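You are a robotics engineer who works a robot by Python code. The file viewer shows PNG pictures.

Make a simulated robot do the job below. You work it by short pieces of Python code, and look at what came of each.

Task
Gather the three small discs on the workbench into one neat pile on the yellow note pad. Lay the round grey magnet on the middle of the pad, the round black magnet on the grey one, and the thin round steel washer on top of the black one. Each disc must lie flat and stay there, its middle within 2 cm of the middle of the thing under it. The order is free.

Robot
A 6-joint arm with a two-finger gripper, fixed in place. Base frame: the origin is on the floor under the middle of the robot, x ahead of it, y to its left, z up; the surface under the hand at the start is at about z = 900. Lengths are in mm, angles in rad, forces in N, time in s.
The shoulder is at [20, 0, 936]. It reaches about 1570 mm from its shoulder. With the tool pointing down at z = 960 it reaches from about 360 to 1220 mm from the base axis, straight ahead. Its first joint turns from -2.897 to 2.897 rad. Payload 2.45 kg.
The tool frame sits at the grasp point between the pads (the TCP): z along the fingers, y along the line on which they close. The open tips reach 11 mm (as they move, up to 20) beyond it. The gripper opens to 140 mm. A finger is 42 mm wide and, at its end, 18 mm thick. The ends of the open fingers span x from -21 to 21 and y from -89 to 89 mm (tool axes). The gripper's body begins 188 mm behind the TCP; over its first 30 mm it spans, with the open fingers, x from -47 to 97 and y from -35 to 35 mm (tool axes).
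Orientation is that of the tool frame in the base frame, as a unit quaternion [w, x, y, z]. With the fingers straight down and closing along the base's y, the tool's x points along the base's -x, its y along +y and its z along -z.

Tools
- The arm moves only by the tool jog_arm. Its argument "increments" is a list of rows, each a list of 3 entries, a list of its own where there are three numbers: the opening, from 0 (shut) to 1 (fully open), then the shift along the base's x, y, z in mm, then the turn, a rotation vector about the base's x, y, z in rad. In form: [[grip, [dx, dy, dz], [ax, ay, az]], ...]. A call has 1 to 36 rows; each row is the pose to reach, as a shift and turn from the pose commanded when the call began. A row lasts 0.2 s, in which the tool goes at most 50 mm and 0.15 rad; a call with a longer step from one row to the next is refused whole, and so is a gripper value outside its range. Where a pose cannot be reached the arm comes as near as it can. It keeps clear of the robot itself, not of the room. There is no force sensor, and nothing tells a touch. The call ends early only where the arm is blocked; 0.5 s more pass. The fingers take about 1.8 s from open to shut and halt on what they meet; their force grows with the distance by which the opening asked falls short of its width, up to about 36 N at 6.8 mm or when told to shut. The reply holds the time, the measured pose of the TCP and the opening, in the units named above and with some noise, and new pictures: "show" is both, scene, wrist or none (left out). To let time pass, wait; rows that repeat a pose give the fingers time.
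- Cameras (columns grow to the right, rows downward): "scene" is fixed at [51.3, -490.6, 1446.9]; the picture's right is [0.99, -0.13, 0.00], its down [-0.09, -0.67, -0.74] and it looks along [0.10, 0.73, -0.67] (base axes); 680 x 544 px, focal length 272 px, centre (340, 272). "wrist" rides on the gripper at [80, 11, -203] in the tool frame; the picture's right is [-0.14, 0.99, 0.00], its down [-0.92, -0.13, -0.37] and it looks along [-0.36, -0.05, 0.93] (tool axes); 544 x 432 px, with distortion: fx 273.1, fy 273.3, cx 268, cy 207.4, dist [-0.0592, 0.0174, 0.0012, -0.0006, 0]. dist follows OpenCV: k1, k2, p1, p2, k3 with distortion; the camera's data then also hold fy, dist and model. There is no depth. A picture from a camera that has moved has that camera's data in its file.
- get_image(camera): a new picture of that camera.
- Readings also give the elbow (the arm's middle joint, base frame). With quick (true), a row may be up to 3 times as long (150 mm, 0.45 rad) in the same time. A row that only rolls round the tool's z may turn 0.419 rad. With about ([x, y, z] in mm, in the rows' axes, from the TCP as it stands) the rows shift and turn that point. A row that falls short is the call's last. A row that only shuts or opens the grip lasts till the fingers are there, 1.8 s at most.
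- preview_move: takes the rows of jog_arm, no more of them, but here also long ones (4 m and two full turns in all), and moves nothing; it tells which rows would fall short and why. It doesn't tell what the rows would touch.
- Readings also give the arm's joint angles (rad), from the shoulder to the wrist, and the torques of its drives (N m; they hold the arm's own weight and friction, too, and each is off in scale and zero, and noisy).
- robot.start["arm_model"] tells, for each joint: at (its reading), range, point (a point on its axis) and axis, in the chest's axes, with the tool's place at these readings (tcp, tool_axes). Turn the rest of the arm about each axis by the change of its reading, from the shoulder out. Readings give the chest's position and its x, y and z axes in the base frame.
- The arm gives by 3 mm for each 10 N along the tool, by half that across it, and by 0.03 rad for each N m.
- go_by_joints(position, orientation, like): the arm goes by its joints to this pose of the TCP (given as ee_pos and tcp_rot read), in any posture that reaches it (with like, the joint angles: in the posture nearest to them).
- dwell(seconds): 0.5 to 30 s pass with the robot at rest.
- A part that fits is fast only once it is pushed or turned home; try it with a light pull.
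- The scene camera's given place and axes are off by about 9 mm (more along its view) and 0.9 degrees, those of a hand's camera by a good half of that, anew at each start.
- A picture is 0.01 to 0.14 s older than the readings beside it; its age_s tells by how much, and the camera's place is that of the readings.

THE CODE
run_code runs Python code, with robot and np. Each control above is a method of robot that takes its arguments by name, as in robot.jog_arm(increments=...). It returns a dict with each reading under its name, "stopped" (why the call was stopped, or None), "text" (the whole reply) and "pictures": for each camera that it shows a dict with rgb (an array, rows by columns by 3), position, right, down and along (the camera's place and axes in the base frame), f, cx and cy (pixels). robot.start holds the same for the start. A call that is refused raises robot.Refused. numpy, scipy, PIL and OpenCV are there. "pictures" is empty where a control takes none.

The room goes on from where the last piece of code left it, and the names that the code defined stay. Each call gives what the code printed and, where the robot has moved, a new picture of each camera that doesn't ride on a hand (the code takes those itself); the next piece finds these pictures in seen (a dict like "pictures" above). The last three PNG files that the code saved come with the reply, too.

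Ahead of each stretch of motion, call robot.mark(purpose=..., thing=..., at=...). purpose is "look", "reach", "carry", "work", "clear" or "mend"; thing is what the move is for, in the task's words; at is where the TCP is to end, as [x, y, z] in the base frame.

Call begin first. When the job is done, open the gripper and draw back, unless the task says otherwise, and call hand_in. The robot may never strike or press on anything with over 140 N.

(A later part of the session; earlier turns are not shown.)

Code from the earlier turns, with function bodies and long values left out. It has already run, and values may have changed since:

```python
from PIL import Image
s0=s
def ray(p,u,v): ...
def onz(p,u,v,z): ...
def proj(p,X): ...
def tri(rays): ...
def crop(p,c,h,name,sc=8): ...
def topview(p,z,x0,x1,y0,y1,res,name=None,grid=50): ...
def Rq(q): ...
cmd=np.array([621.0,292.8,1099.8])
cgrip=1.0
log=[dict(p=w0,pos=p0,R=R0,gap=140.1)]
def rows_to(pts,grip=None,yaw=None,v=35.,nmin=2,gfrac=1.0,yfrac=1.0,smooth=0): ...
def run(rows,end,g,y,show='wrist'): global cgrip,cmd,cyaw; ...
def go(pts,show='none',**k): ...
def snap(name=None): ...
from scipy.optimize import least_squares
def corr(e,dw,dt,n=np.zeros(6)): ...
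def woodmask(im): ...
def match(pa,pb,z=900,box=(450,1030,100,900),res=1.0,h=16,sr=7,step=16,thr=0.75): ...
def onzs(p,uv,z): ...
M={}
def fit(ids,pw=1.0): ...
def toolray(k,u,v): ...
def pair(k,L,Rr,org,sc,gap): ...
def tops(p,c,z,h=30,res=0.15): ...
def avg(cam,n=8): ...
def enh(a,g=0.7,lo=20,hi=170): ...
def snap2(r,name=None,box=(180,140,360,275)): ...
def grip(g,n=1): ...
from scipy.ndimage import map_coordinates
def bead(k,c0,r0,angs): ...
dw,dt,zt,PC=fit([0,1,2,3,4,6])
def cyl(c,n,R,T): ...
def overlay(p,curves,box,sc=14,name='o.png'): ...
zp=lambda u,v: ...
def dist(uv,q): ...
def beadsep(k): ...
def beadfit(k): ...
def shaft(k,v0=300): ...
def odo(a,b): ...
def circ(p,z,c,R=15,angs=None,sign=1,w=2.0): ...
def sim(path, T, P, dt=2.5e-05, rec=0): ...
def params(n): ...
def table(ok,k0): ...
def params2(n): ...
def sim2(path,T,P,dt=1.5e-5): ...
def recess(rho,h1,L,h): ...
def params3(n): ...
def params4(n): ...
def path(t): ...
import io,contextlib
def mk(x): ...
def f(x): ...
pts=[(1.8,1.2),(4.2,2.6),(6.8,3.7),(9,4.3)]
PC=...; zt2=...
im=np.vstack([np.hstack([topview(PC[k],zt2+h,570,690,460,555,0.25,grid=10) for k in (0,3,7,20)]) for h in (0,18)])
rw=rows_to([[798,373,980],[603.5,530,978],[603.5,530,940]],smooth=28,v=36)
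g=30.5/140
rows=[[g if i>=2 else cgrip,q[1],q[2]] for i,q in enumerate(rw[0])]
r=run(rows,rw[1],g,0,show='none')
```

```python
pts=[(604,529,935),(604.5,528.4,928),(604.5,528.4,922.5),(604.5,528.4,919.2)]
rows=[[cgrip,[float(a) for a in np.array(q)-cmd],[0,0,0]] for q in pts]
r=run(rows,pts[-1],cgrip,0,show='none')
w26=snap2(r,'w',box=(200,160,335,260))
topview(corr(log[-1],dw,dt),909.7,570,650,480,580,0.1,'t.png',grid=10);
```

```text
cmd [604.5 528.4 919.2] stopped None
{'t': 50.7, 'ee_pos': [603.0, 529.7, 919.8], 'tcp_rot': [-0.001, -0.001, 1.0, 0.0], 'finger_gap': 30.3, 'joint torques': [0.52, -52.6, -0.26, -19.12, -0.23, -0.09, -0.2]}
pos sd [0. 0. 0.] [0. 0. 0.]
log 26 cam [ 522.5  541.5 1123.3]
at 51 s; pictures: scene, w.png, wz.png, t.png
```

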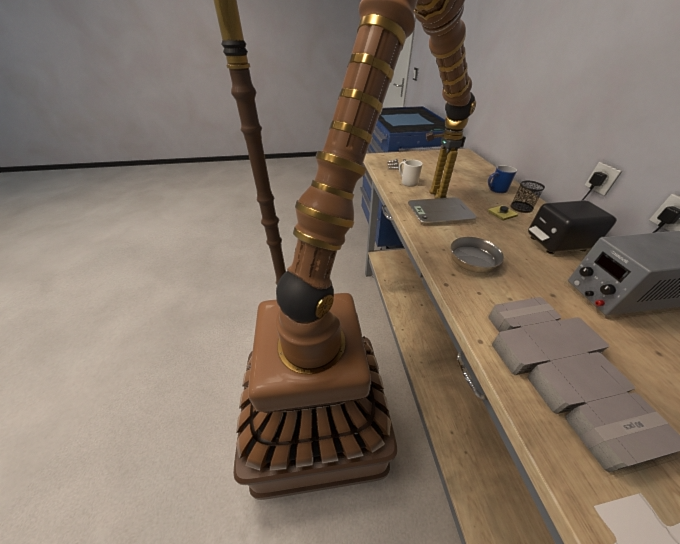

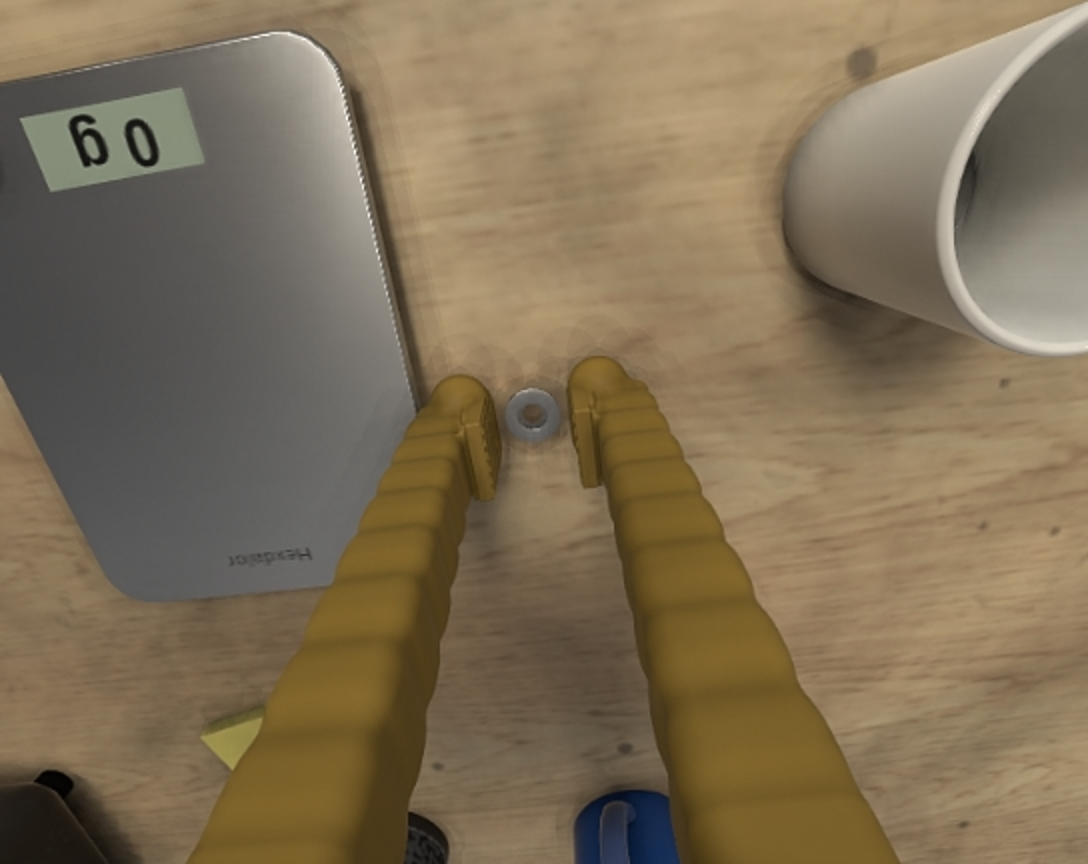

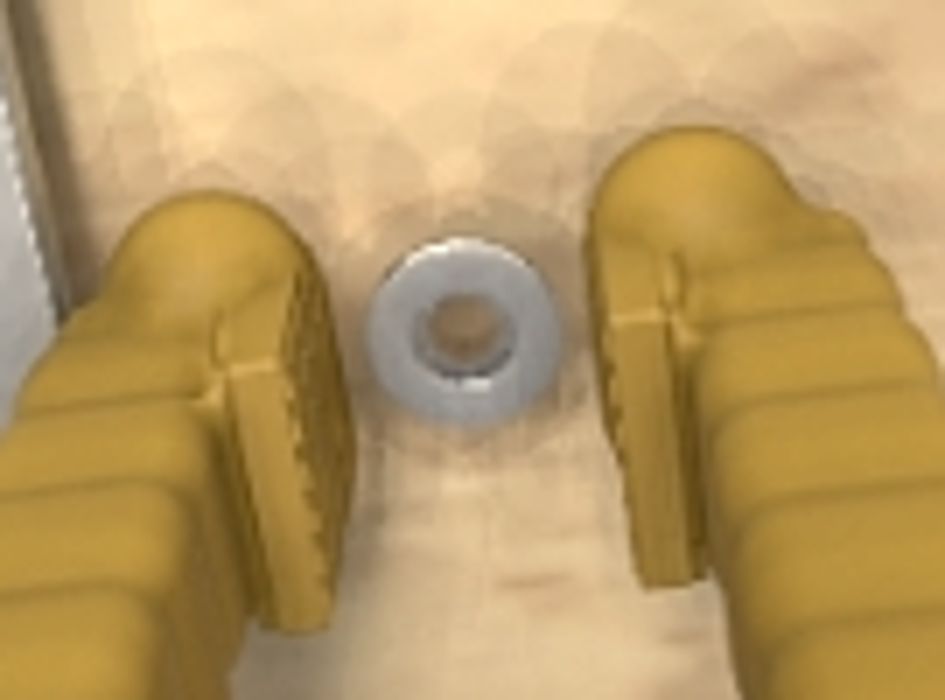

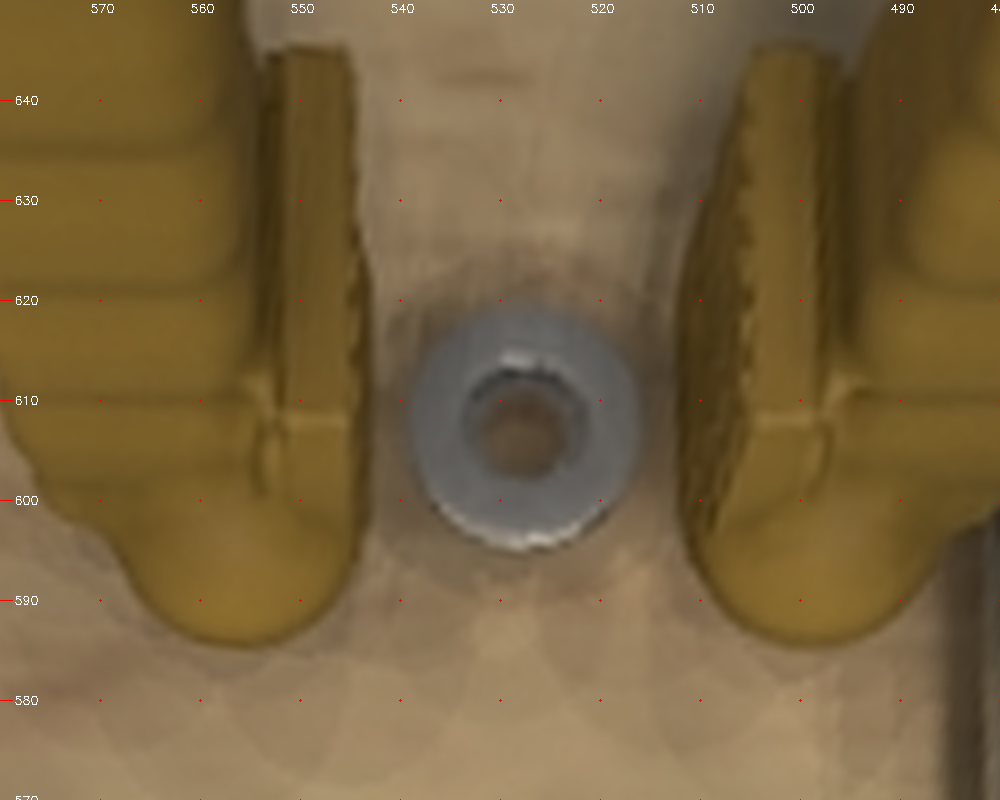

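```python
r=grip(21.8/140)
w27=snap2(r,'w',box=(200,160,335,260))
print('pad',round(beadsep(len(log)-1),2),'bead',beadfit(len(log)-1));odo(26,27);
topview(corr(log[-1],dw,dt),909.7,570,650,480,580,0.1,'t.png',grid=10);
```

```text
cmd [604.5 528.4 919.2] stopped None
{'t': 51.4, 'ee_pos': [603.1, 529.9, 919.9], 'tcp_rot': [-0.001, -0.001, 1.0, 0.0], 'finger_gap': 24.0, 'joint torques': [0.02, -50.74, 0.35, -19.27, -0.06, 0.16, 0.04]}
pos sd [0. 0. 0.] [0. 0. 0.]
log 27 cam [ 522.5  541.6 1123.3]
pad 62.6 bead (np.float64(60.921243817256226), array([264.11721786, 196.72559185]))
26 27 137 dcam [-0.04  0.15 -0.01] drot [ 0.0005 -0.0005 -0.0001] dTCP [0.05 0.25 0.02]
at 51 s; pictures: scene, w.png, wz.png, t.png
```

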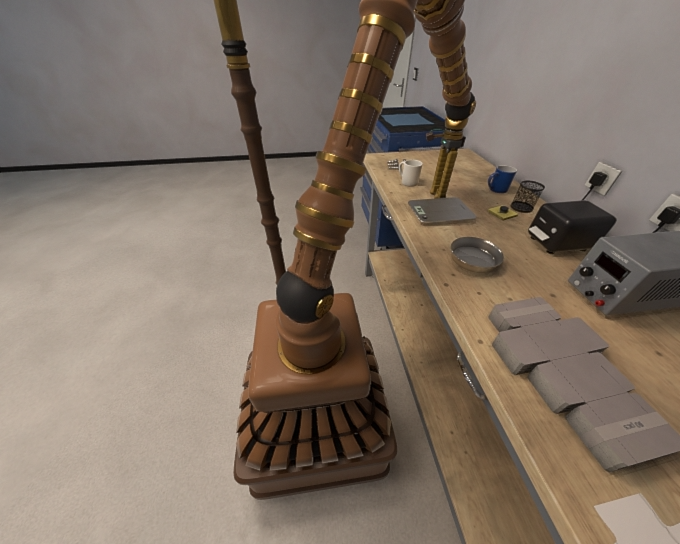

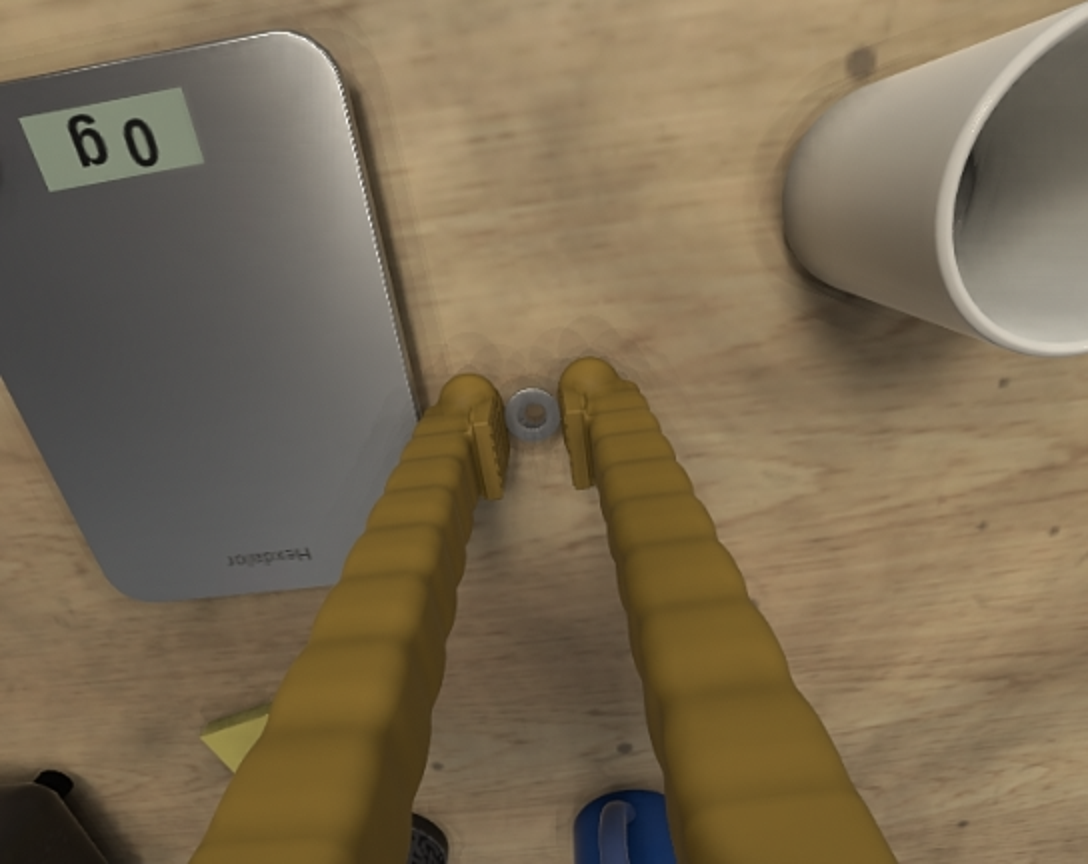

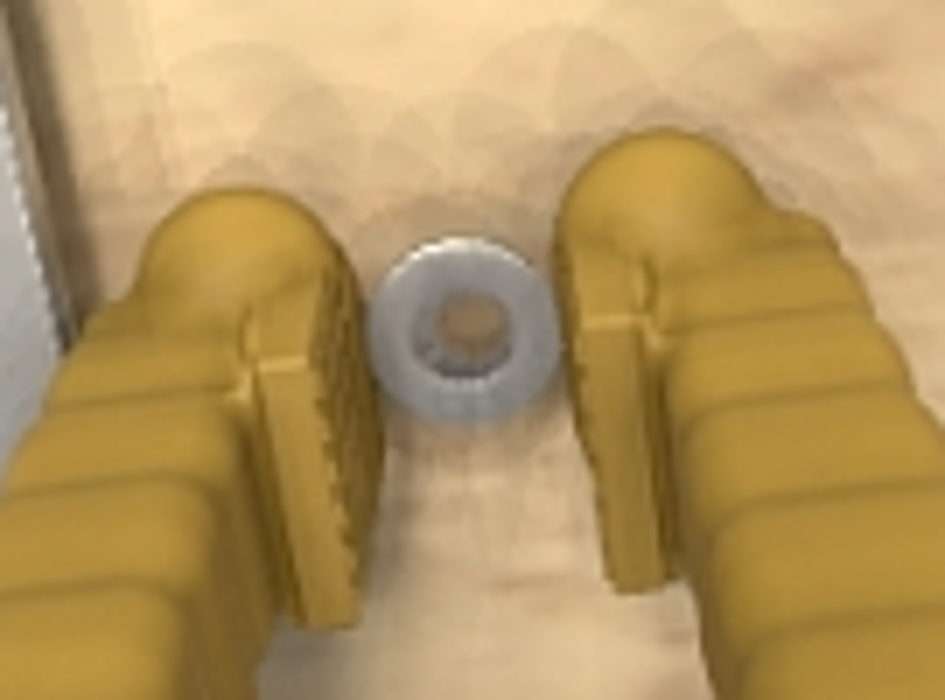

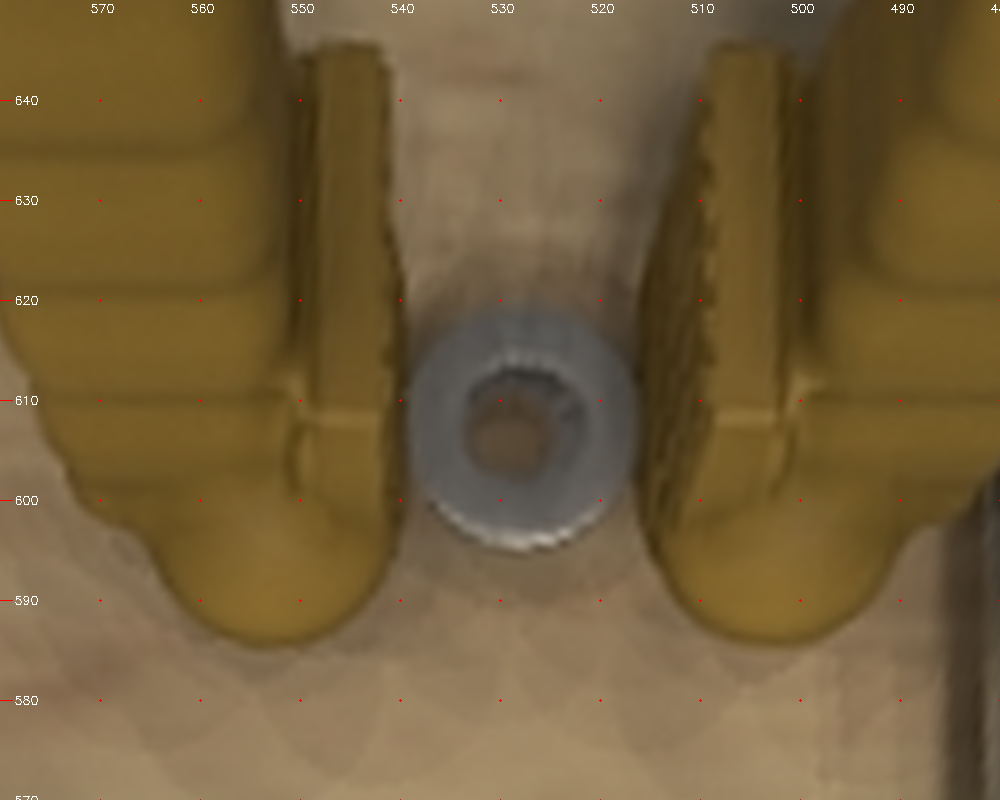

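```python
robot.mark(purpose='carry',thing='thin round steel washer',at=[800,356.5,938])
r=run([[cgrip,[0,0,3],[0,0,0]],[cgrip,[0,0,4.6],[0,0,0]]],cmd+[0,0,4.6],cgrip,0,show='none')
w28=snap2(r,'w',box=(200,160,335,260));k1=len(log)-1
def wshift(a,b):
    A=log[a]['p']['rgb'].astype(float);B=log[b]['p']['rgb'].astype(float)
    yy,xx=np.mgrid[188:227,250:283].astype(float);rr=np.hypot(yy-207,xx-266);m=(rr>9.5)&(rr<16.5)&(abs(xx-266)<9)
    ch=lambda I:I[...,2]-0.6*I[...,0]
    T=ch(A)[188:227,250:283][m]
    def f(d): return map_coordinates(ch(B),[yy[m]+d[1],xx[m]+d[0]],order=3)*d[2]+d[3]-T
    return least_squares(f,[0,0,1,0.]).x[:2].round(2)
print('pad',round(beadsep(k1),2),'washer shift px',wshift(27,k1))
r=robot.dwell(seconds=1.0)
w29=snap2(r,'x',box=(200,160,335,260));k2=len(log)-1
print('gap',r['finger_gap'],'pad',round(beadsep(k2),2),'washer shift px',wshift(27,k2));odo(27,k2)
im=Image.new('RGB',(1500,600))
for i,k in enumerate((27,k1,k2)): im.paste(Image.fromarray(enh(log[k]['p']['rgb'],0.9,5,170)).crop((241,177,291,237)).resize((500,600),Image.BICUBIC),(i*500,0))
im.save('c.png')
```

```text
cmd [604.5 528.4 923.8] stopped None
{'t': 52.0, 'ee_pos': [603.3, 529.5, 922.6], 'tcp_rot': [-0.001, -0.001, 1.0, 0.0], 'finger_gap': 24.0, 'joint torques': [0.39, -54.82, 0.01, -20.35, -0.11, 0.34, 0.19]}
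pos sd [0. 0. 0.] [0. 0. 0.]
log 28 cam [ 523.9  541.4 1127.1]
pad 62.5 washer shift px [-0.01 -0.06]
pos sd [0. 0. 0.] [0. 0. 0.]
log 29 cam [ 523.8  541.5 1126.9]
gap 24.0 pad 62.5 washer shift px [-0.01 -0.06]
27 29 141 dcam [1.05 0.24 2.82] drot [-0.0011 -0.0003 -0.0001] dTCP [1.1  0.02 2.86]
at 53 s; pictures: scene, x.png, xz.png, c.png
```

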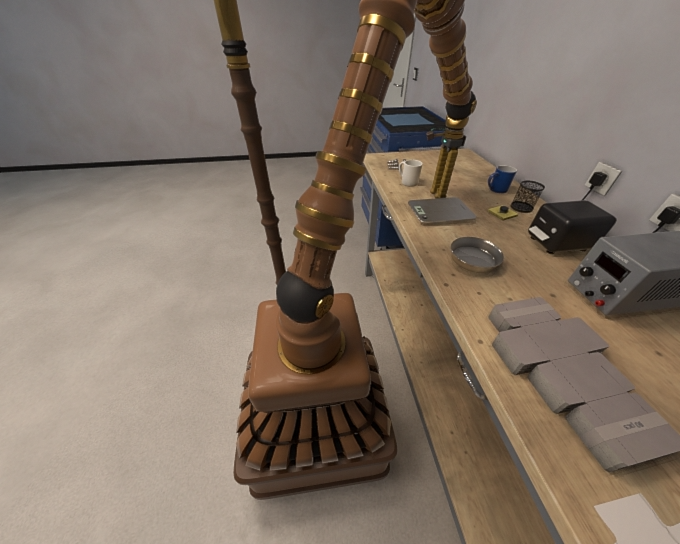

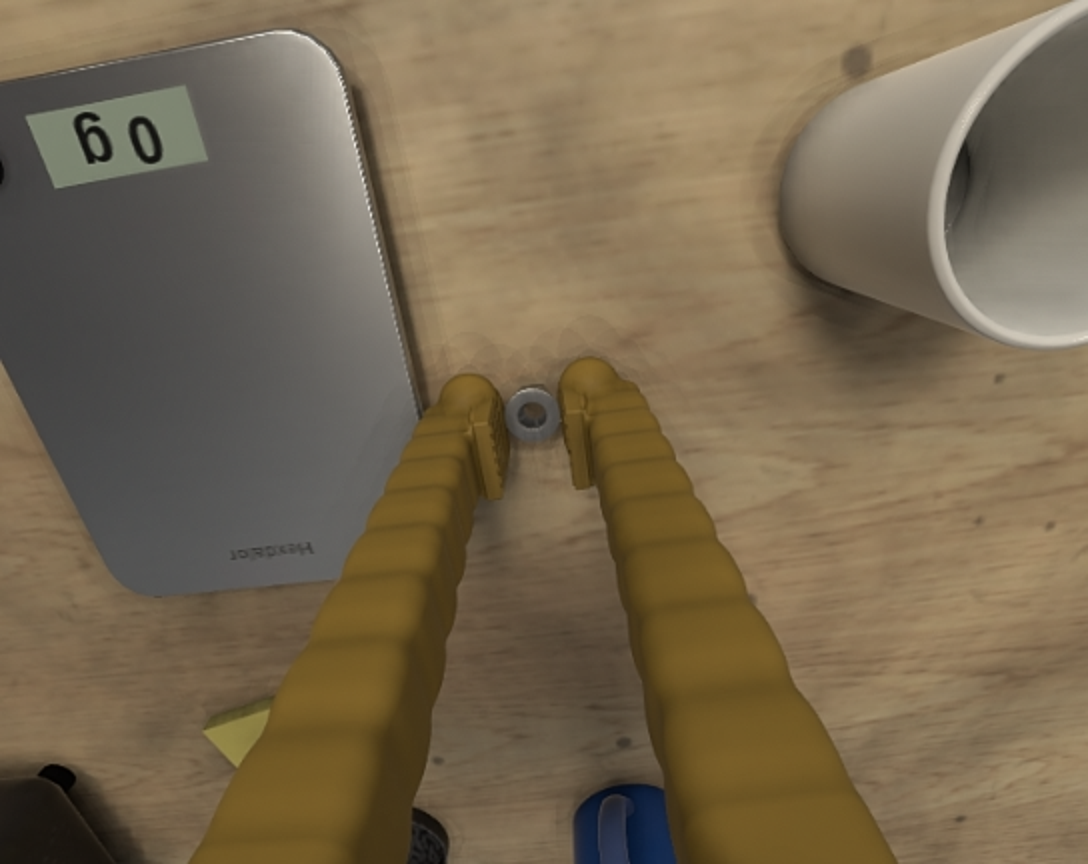

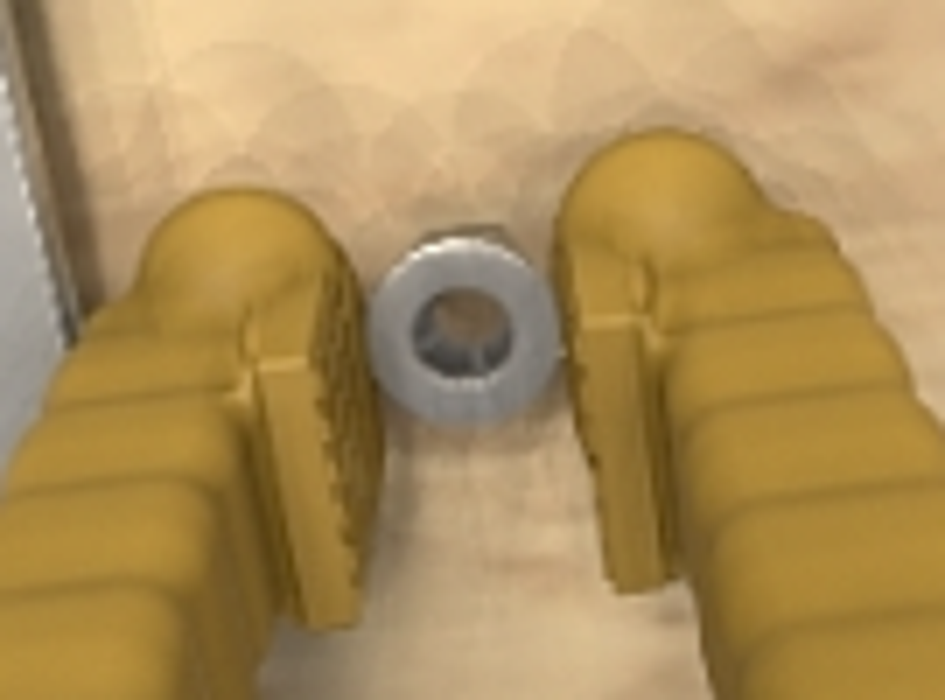

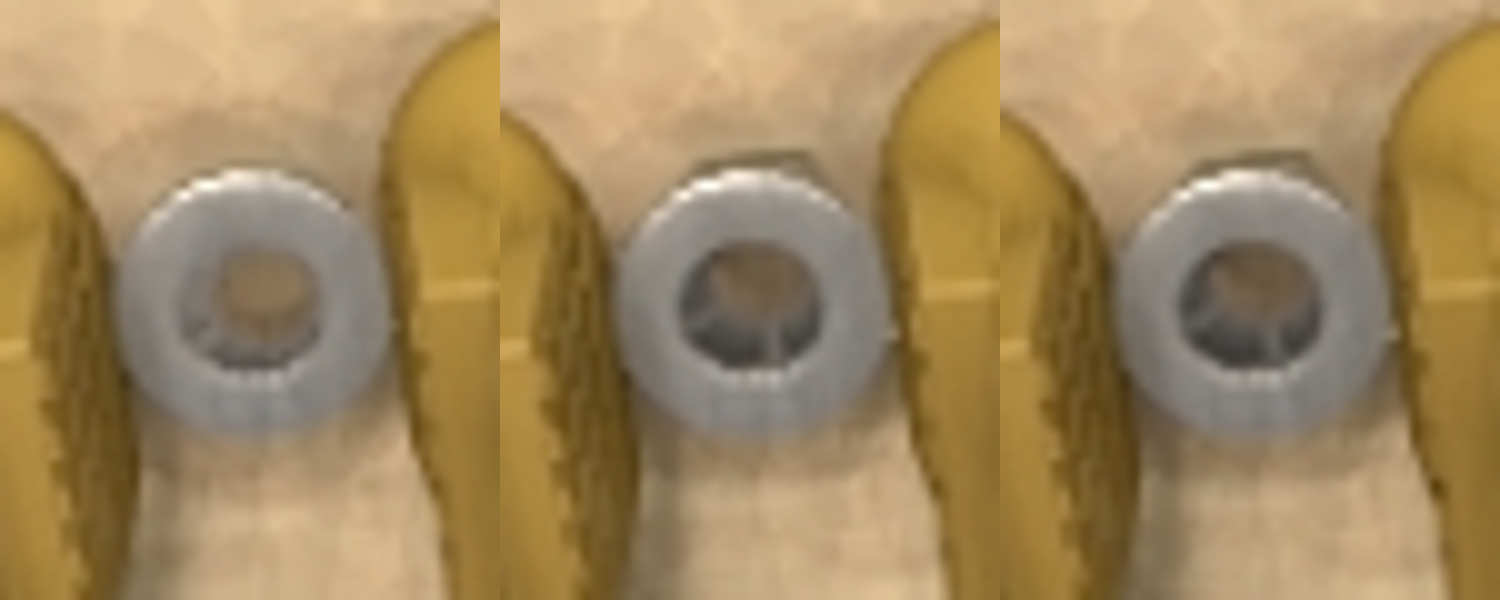

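```python
r=go([[604.5,528.4,978],[799.5,356.6,982],[799.5,356.6,952]],smooth=30,v=28)
w30=snap2(r,'w',box=(200,160,335,260));k=len(log)-1
print('pad',round(beadsep(k),2),'washer shift px',wshift(27,k))
topview(corr(log[-1],dw,dt),925.4,760,850,305,405,0.1,'t.png',grid=10);
```

```text
cmd [799.5 356.6 952. ] stopped None
{'t': 56.5, 'ee_pos': [800.2, 356.0, 951.0], 'tcp_rot': [-0.002, -0.001, 1.0, -0.001], 'finger_gap': 24.0, 'joint torques': [-1.17, -62.58, 0.15, -22.13, -0.13, 0.13, 0.05]}
pos sd [0. 0. 0.] [0. 0. 0.]
log 30 cam [ 719.6  367.4 1156.4]
pad 62.39 washer shift px [ 0.09 -0.28]
at 57 s; pictures: scene, w.png, wz.png, t.png
```

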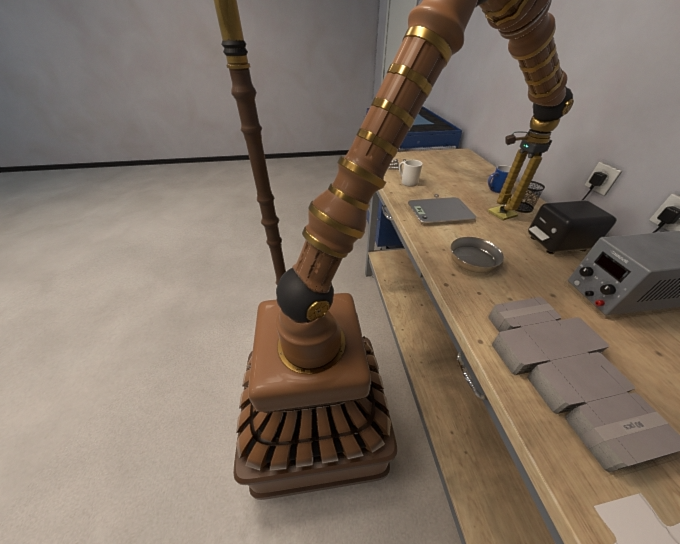

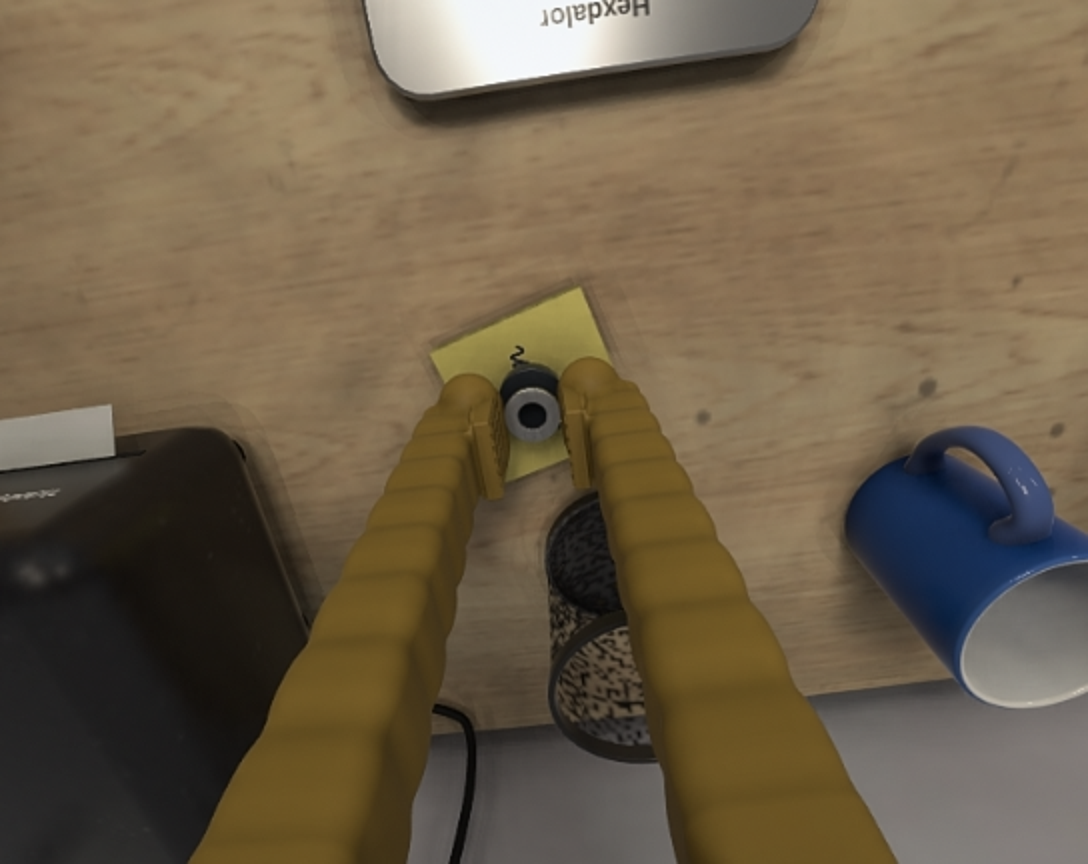

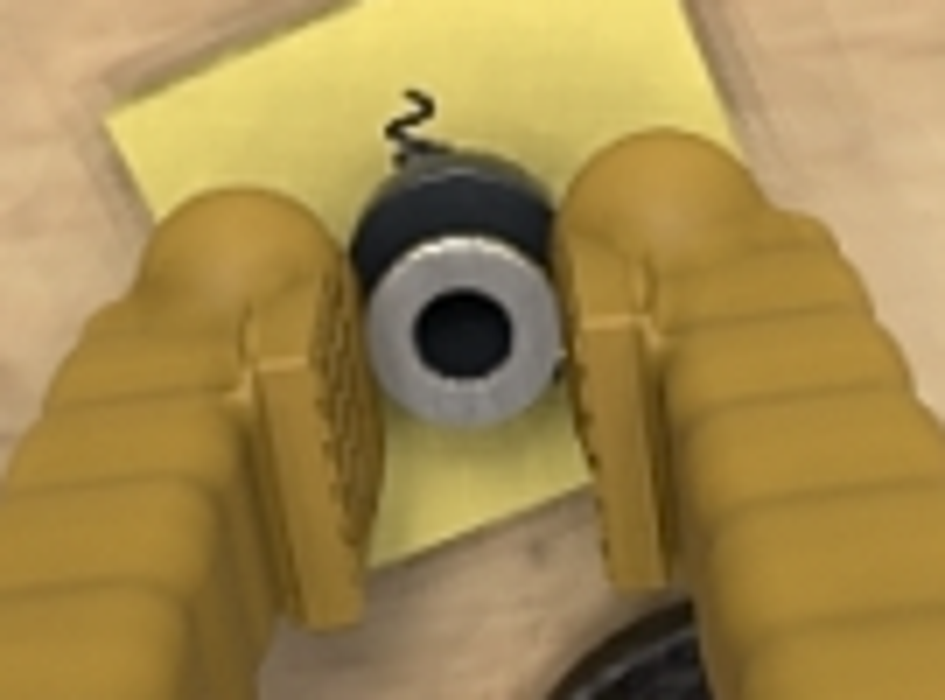

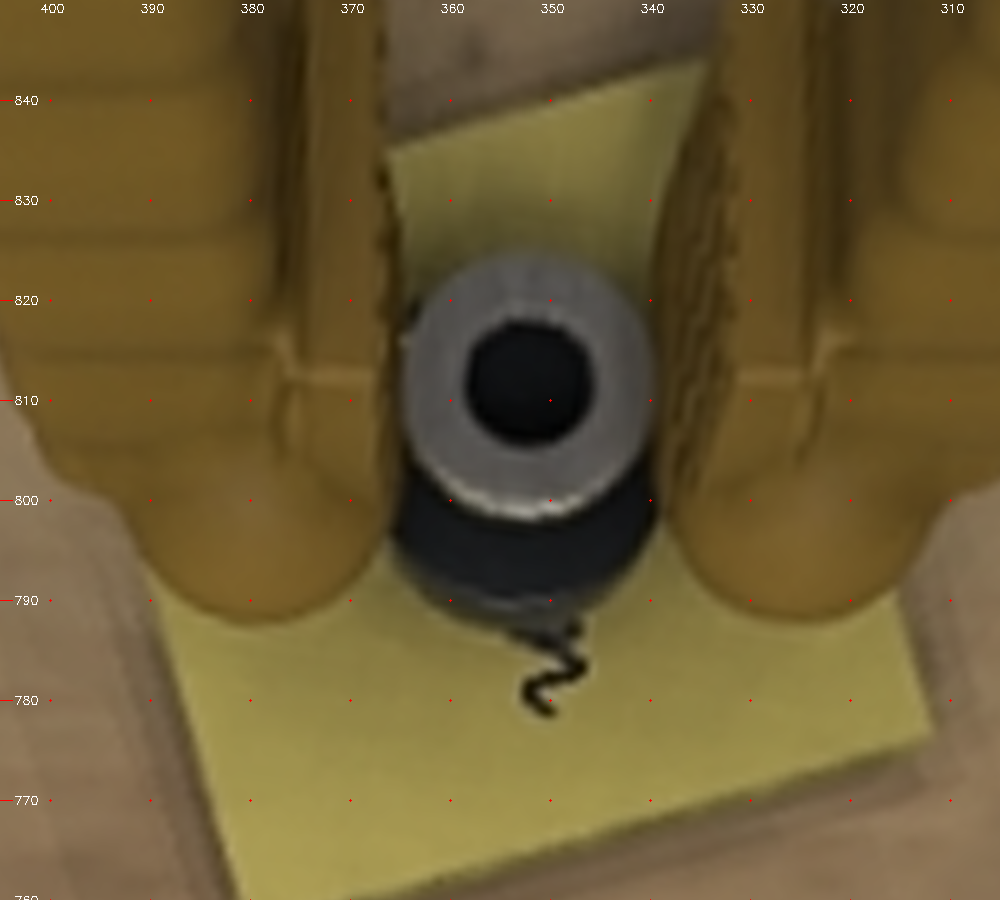

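```python
for pr in ((21,30),(10,30),(22,30),(24,30),(21,24),(10,24),(8,30)):
    M[pr]=match(corr(log[pr[0]],dw,dt),corr(log[pr[1]],dw,dt),box=(450,1030,100,950),step=28)
with contextlib.redirect_stdout(io.StringIO()): dw2,dt2,zt2,PC=fit([0,1,2,3,7,8,9,10,16,18,20,21,22,24,30])
hc=PC[3]['position'][2]-zt2;tip=PC[30]['position'][2]-hc-zt2
print('tips above bench',tip,'camera height at touch',hc)
drop=tip-(26.1-1.6);print('drop',drop)
if 6<drop<10:
    g=cgrip;d=[-0.2,-0.4,-float(drop)]
    r=run([[g,[-0.1,-0.3,d[2]*0.55],[0,0,0]],[g,[-0.2,-0.4,d[2]*0.9],[0,0,0]],[g,d,[0,0,0]],[g,d,[0,0,0]]],cmd+d,g,0,show='none')
    w31=snap2(r,'x',box=(200,160,335,260))
    robot.mark(purpose='clear',thing='thin round steel washer',at=[760,356,1060])
    r=grip(36/140)
    w32=snap2(r,'w',box=(200,160,335,260))
    topview(corr(log[-1],dw,dt),927.9,760,850,305,405,0.1,'t.png',grid=10);
```

```text
tips above bench 31.51750681090175 camera height at touch 224.30856071769017
drop 7.01750681090175
cmd [799.3 356.2 945. ] stopped None
{'t': 57.4, 'ee_pos': [799.0, 355.2, 944.1], 'tcp_rot': [-0.001, -0.001, 1.0, 0.0], 'finger_gap': 24.0, 'joint torques': [-0.31, -60.9, 0.35, -21.32, 0.01, 0.05, -0.1]}
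pos sd [0. 0. 0.] [0. 0. 0.]
log 31 cam [ 718.8  367.6 1149.4]
cmd [799.3 356.2 945. ] stopped None
{'t': 58.2, 'ee_pos': [798.6, 355.3, 943.7], 'tcp_rot': [-0.002, -0.001, 1.0, -0.001], 'finger_gap': 36.0, 'joint torques': [-0.14, -61.05, -0.3, -21.32, -0.09, 0.29, 0.06]}
pos sd [0. 0. 0.] [0. 0. 0.]
log 32 cam [ 718.4  367.8 1149. ]
at 58 s; pictures: scene, w.png, wz.png, t.png
```

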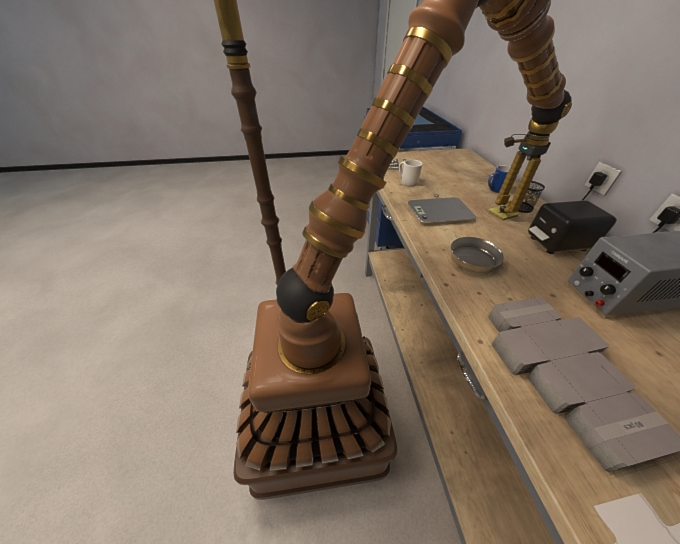

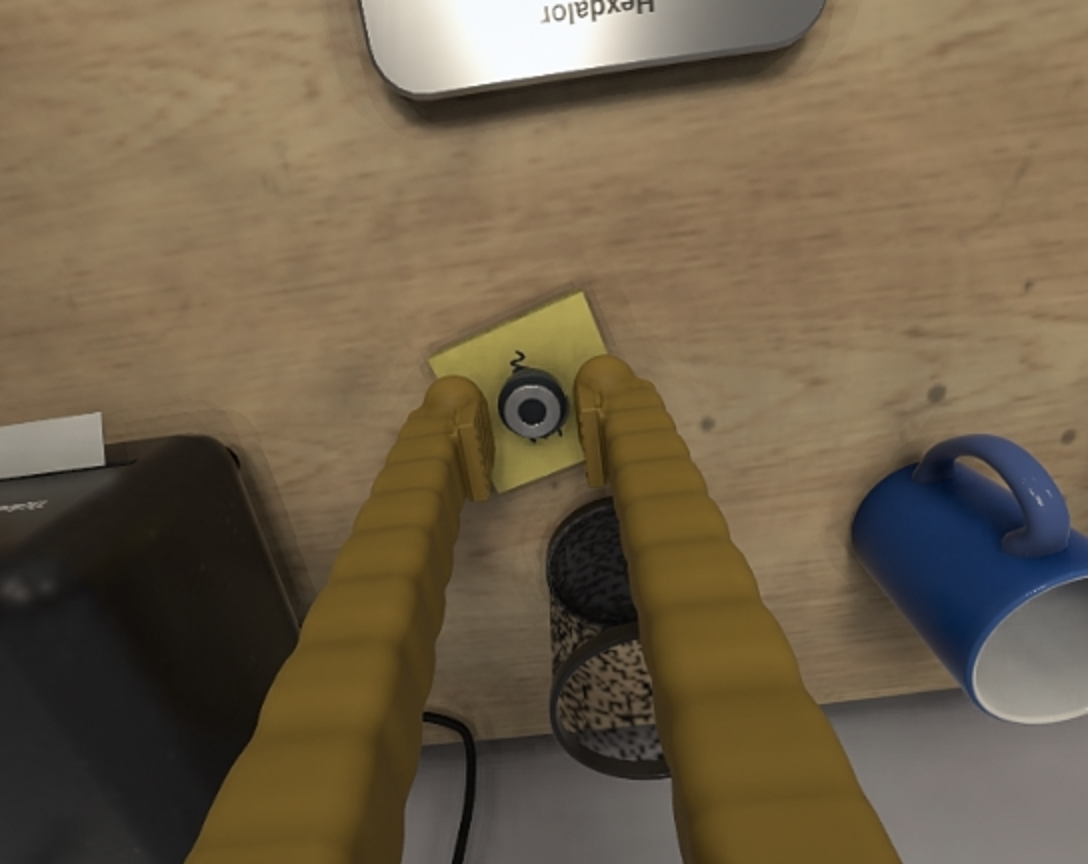

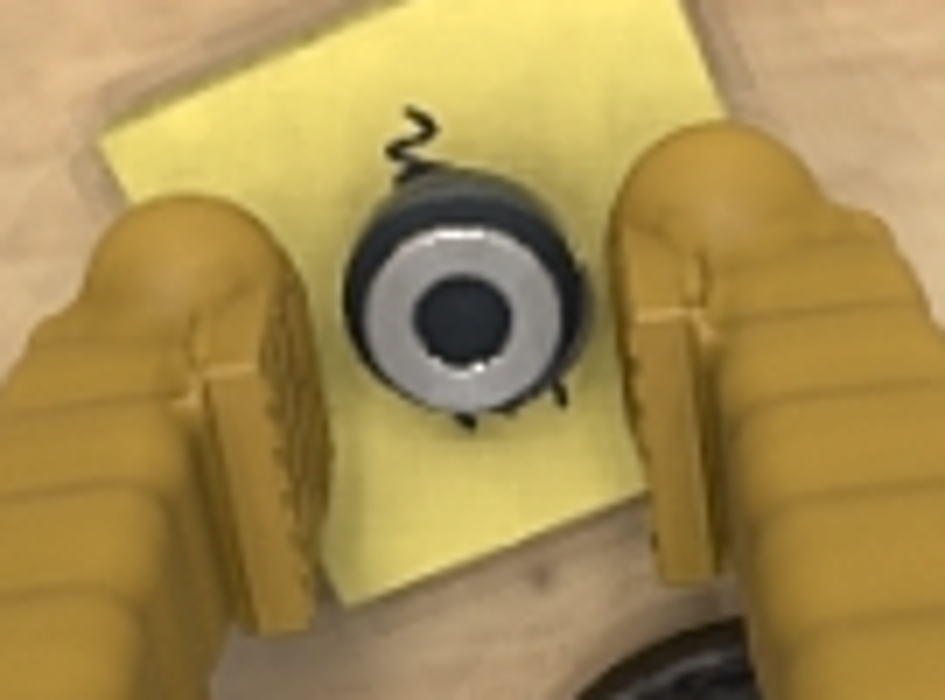

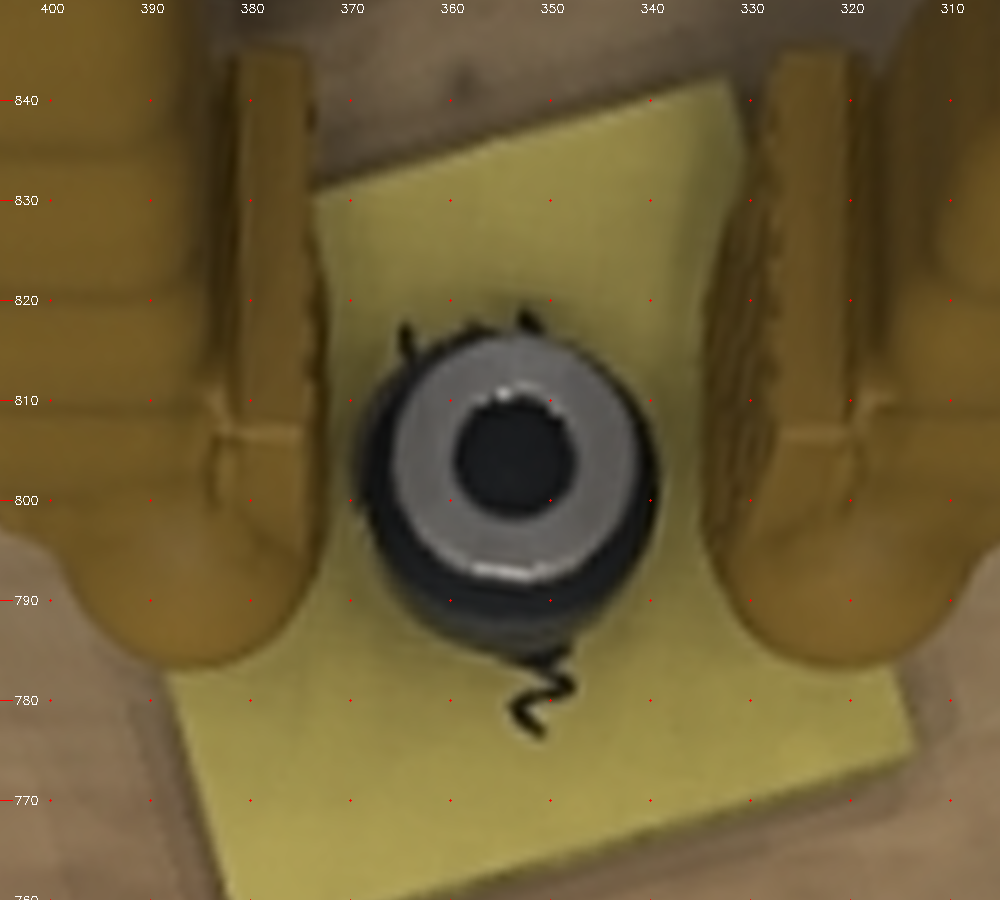

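```python
robot.mark(purpose='clear',thing='the pile on the note pad',at=[730,356,1070])
rw=rows_to([[799,356,1010],[730,356,1070]],smooth=35,v=30)
rows=[[cgrip if i<2 else 1.0,q[1],q[2]] for i,q in enumerate(rw[0])]
r=run(rows,rw[1],1.0,0,show='none')
r=robot.dwell(seconds=1.5);print(r['finger_gap'])
w33=snap2(r,None);k=len(log)-1
Image.fromarray(w33['rgb']).resize((1088,864),Image.BICUBIC).save('w.png')
p=corr(log[k],dw,dt)
im=Image.new('RGB',(1500,750))
im.paste(crop(w33,proj(p,np.array([805,354,918.]))[0],37,None,10),(0,0))
sb=avg('scene');im.paste(Image.fromarray(enh(sb['rgb'],1,10,200)).crop((479,187,529,237)).resize((750,750),Image.LANCZOS),(750,0));im.save('c.png')
a=Image.fromarray(s0['rgb']).crop((370,130,620,290)).resize((1000,640),Image.LANCZOS);b=Image.fromarray(sb['rgb']).crop((370,130,620,290)).resize((1000,640),Image.LANCZOS)
im=Image.new('RGB',(1000,1280));im.paste(a,(0,0));im.paste(b,(0,640));im.save('s.png')
```

```text
cmd [ 730.  356. 1070.] stopped None
{'t': 60.1, 'ee_pos': [729.9, 355.0, 1069.7], 'tcp_rot': [0.0, 0.0, 1.0, -0.001], 'finger_gap': 134.8, 'joint torques': [0.7, -50.76, 1.56, -22.97, -0.13, 0.17, 0.04]}
139.9
pos sd [0. 0. 0.] [0. 0. 0.]
log 33 cam [ 649.7  366.6 1274.3]
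pos sd [0. 0. 0.] [0. 0. 0.]
at 62 s; pictures: scene, w.png, c.png, s.png
```

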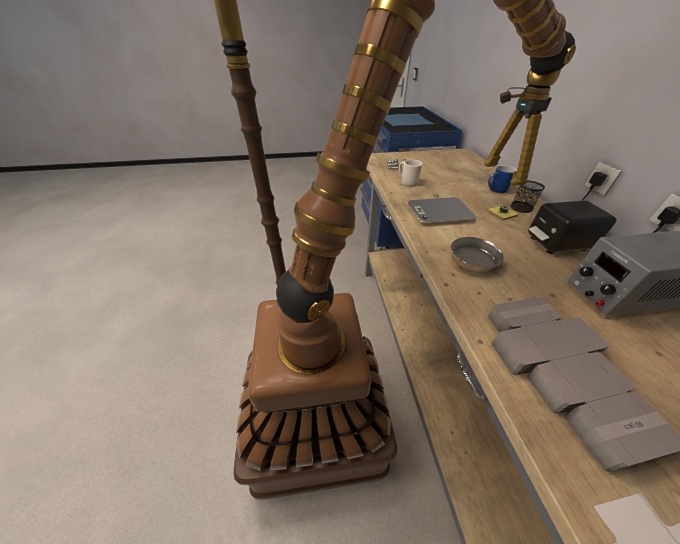

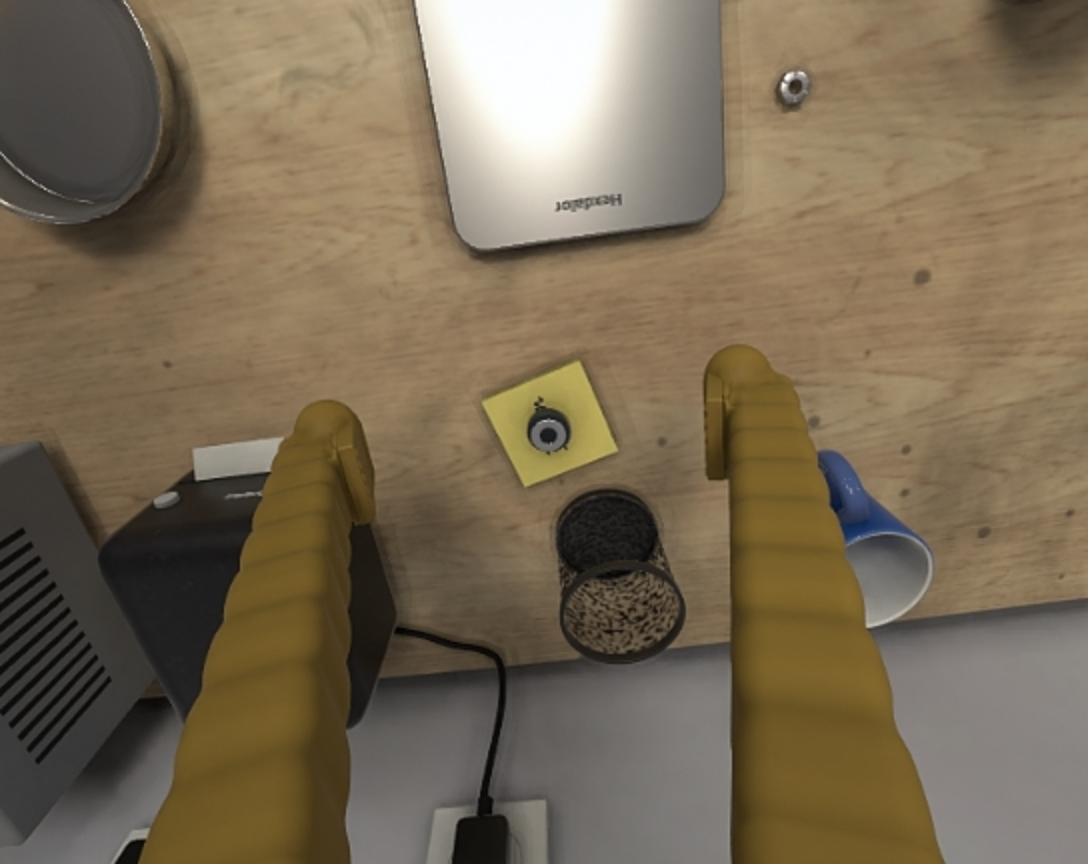

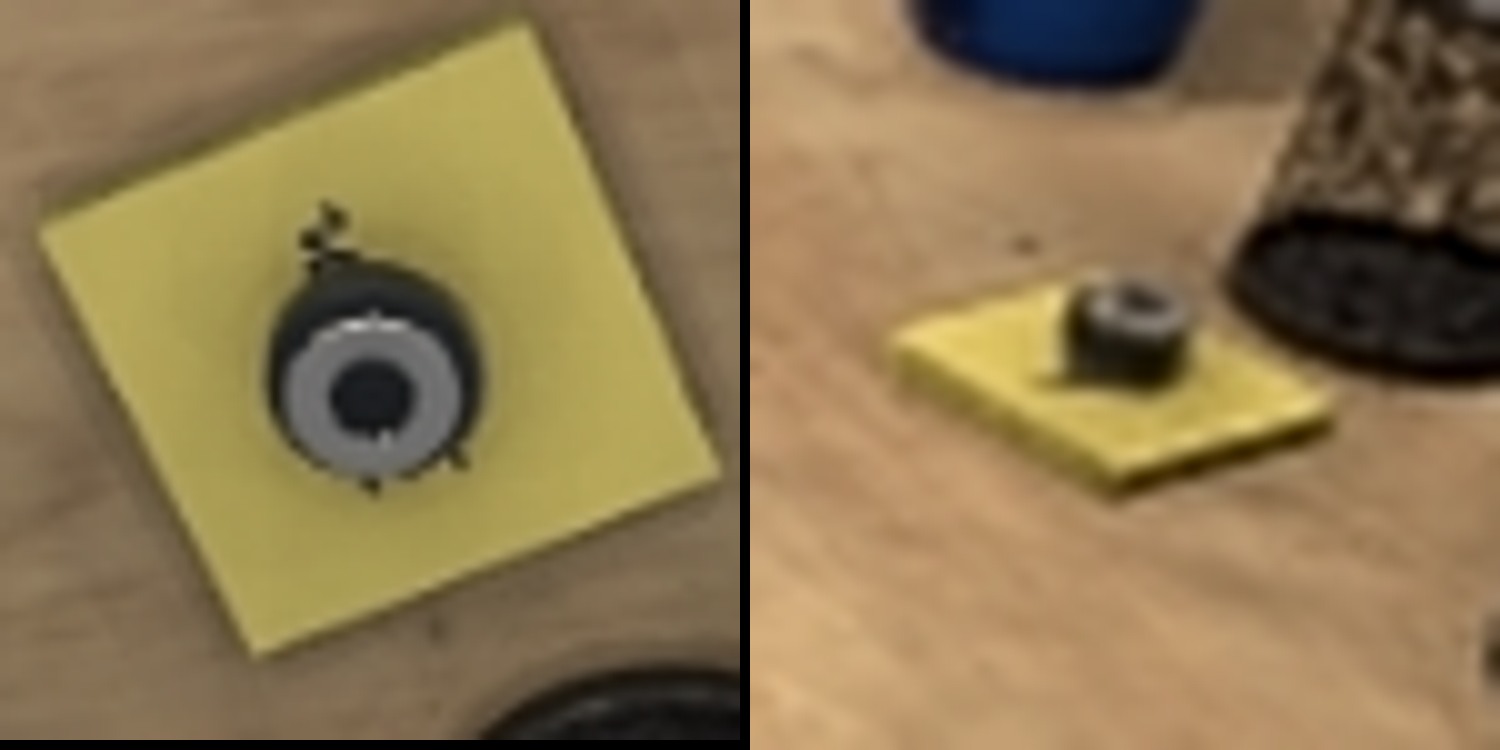

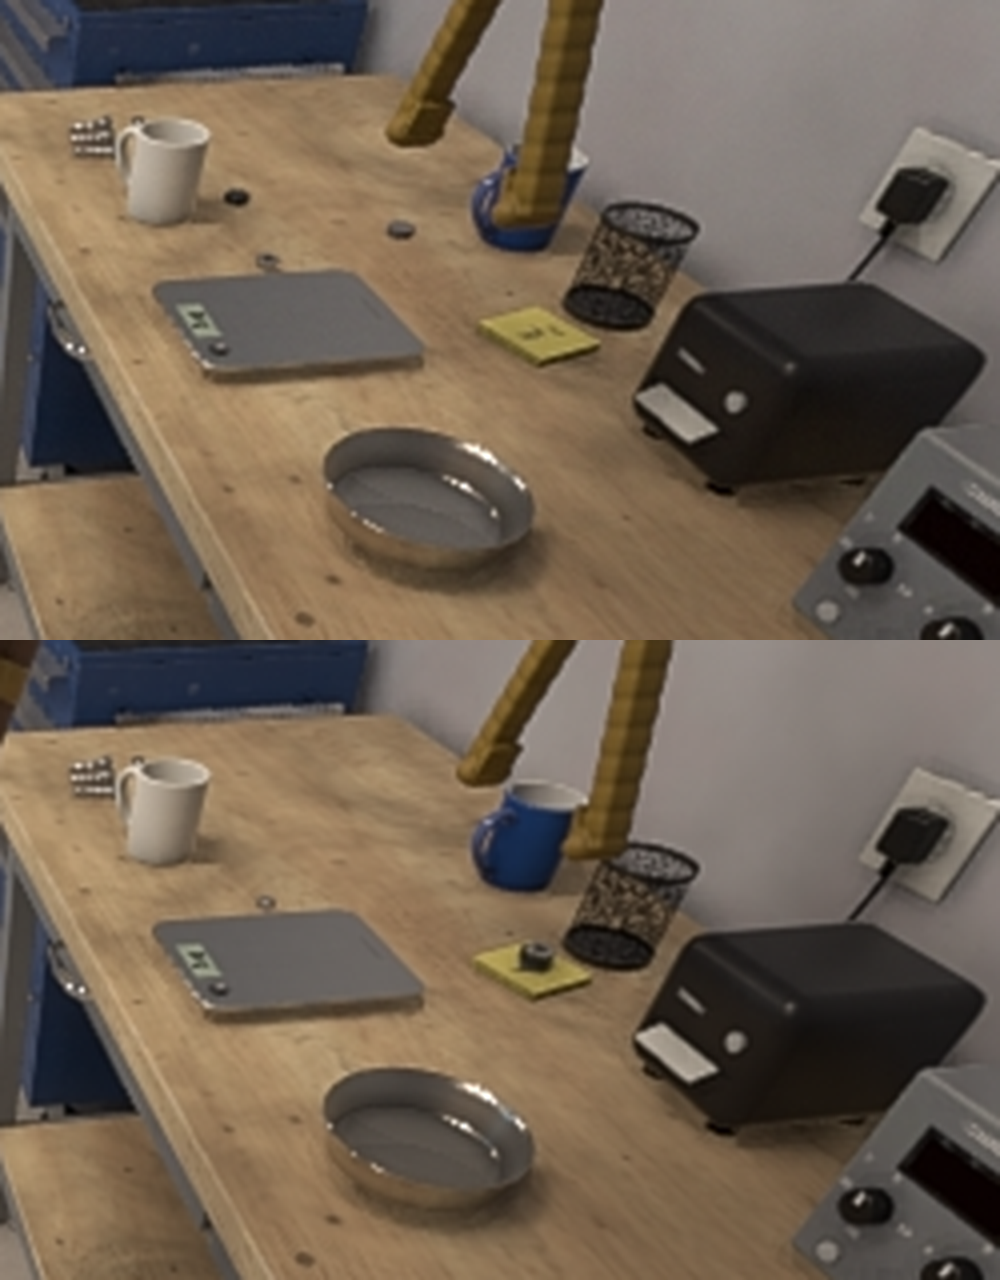

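```python
p=corr(log[33],dw,dt);c0=proj(p,np.array([805,354,918.]))[0].astype(int)-37
px=lambda u,v:(c0[0]+u/10-.5,c0[1]+v/10-.5)
cs=np.array([onz(p,*px(*q),909.2) for q in((528,22),(720,472),(255,660),(40,233))])
print('pad middle',cs.mean(0).round(1),'washer',onz(p,*px(372,398),927.9).round(1),'black',onz(p,*px(373,383),925.4).round(1))
print('pad edge angle',np.degrees(np.arctan2(*(cs[0]-cs[3])[[0,1]])).round(1),'nut',onz(p,794/2-.5,87/2-.5,907.2).round(1))
im=np.hstack([tops(corr(log[k],dw,dt),(606,527),907.2,20,0.1) for k in (3,7,29,33)]);Image.fromarray(im).save('c.png')
```

```text
pad middle [804.7 355.  909.2] washer [802.9 352.9 927.9] black [801.7 353.2 925.4]
pad edge angle -16.5 nut [606.4 527.8 907.2]
at 62 s; pictures: c.png
```

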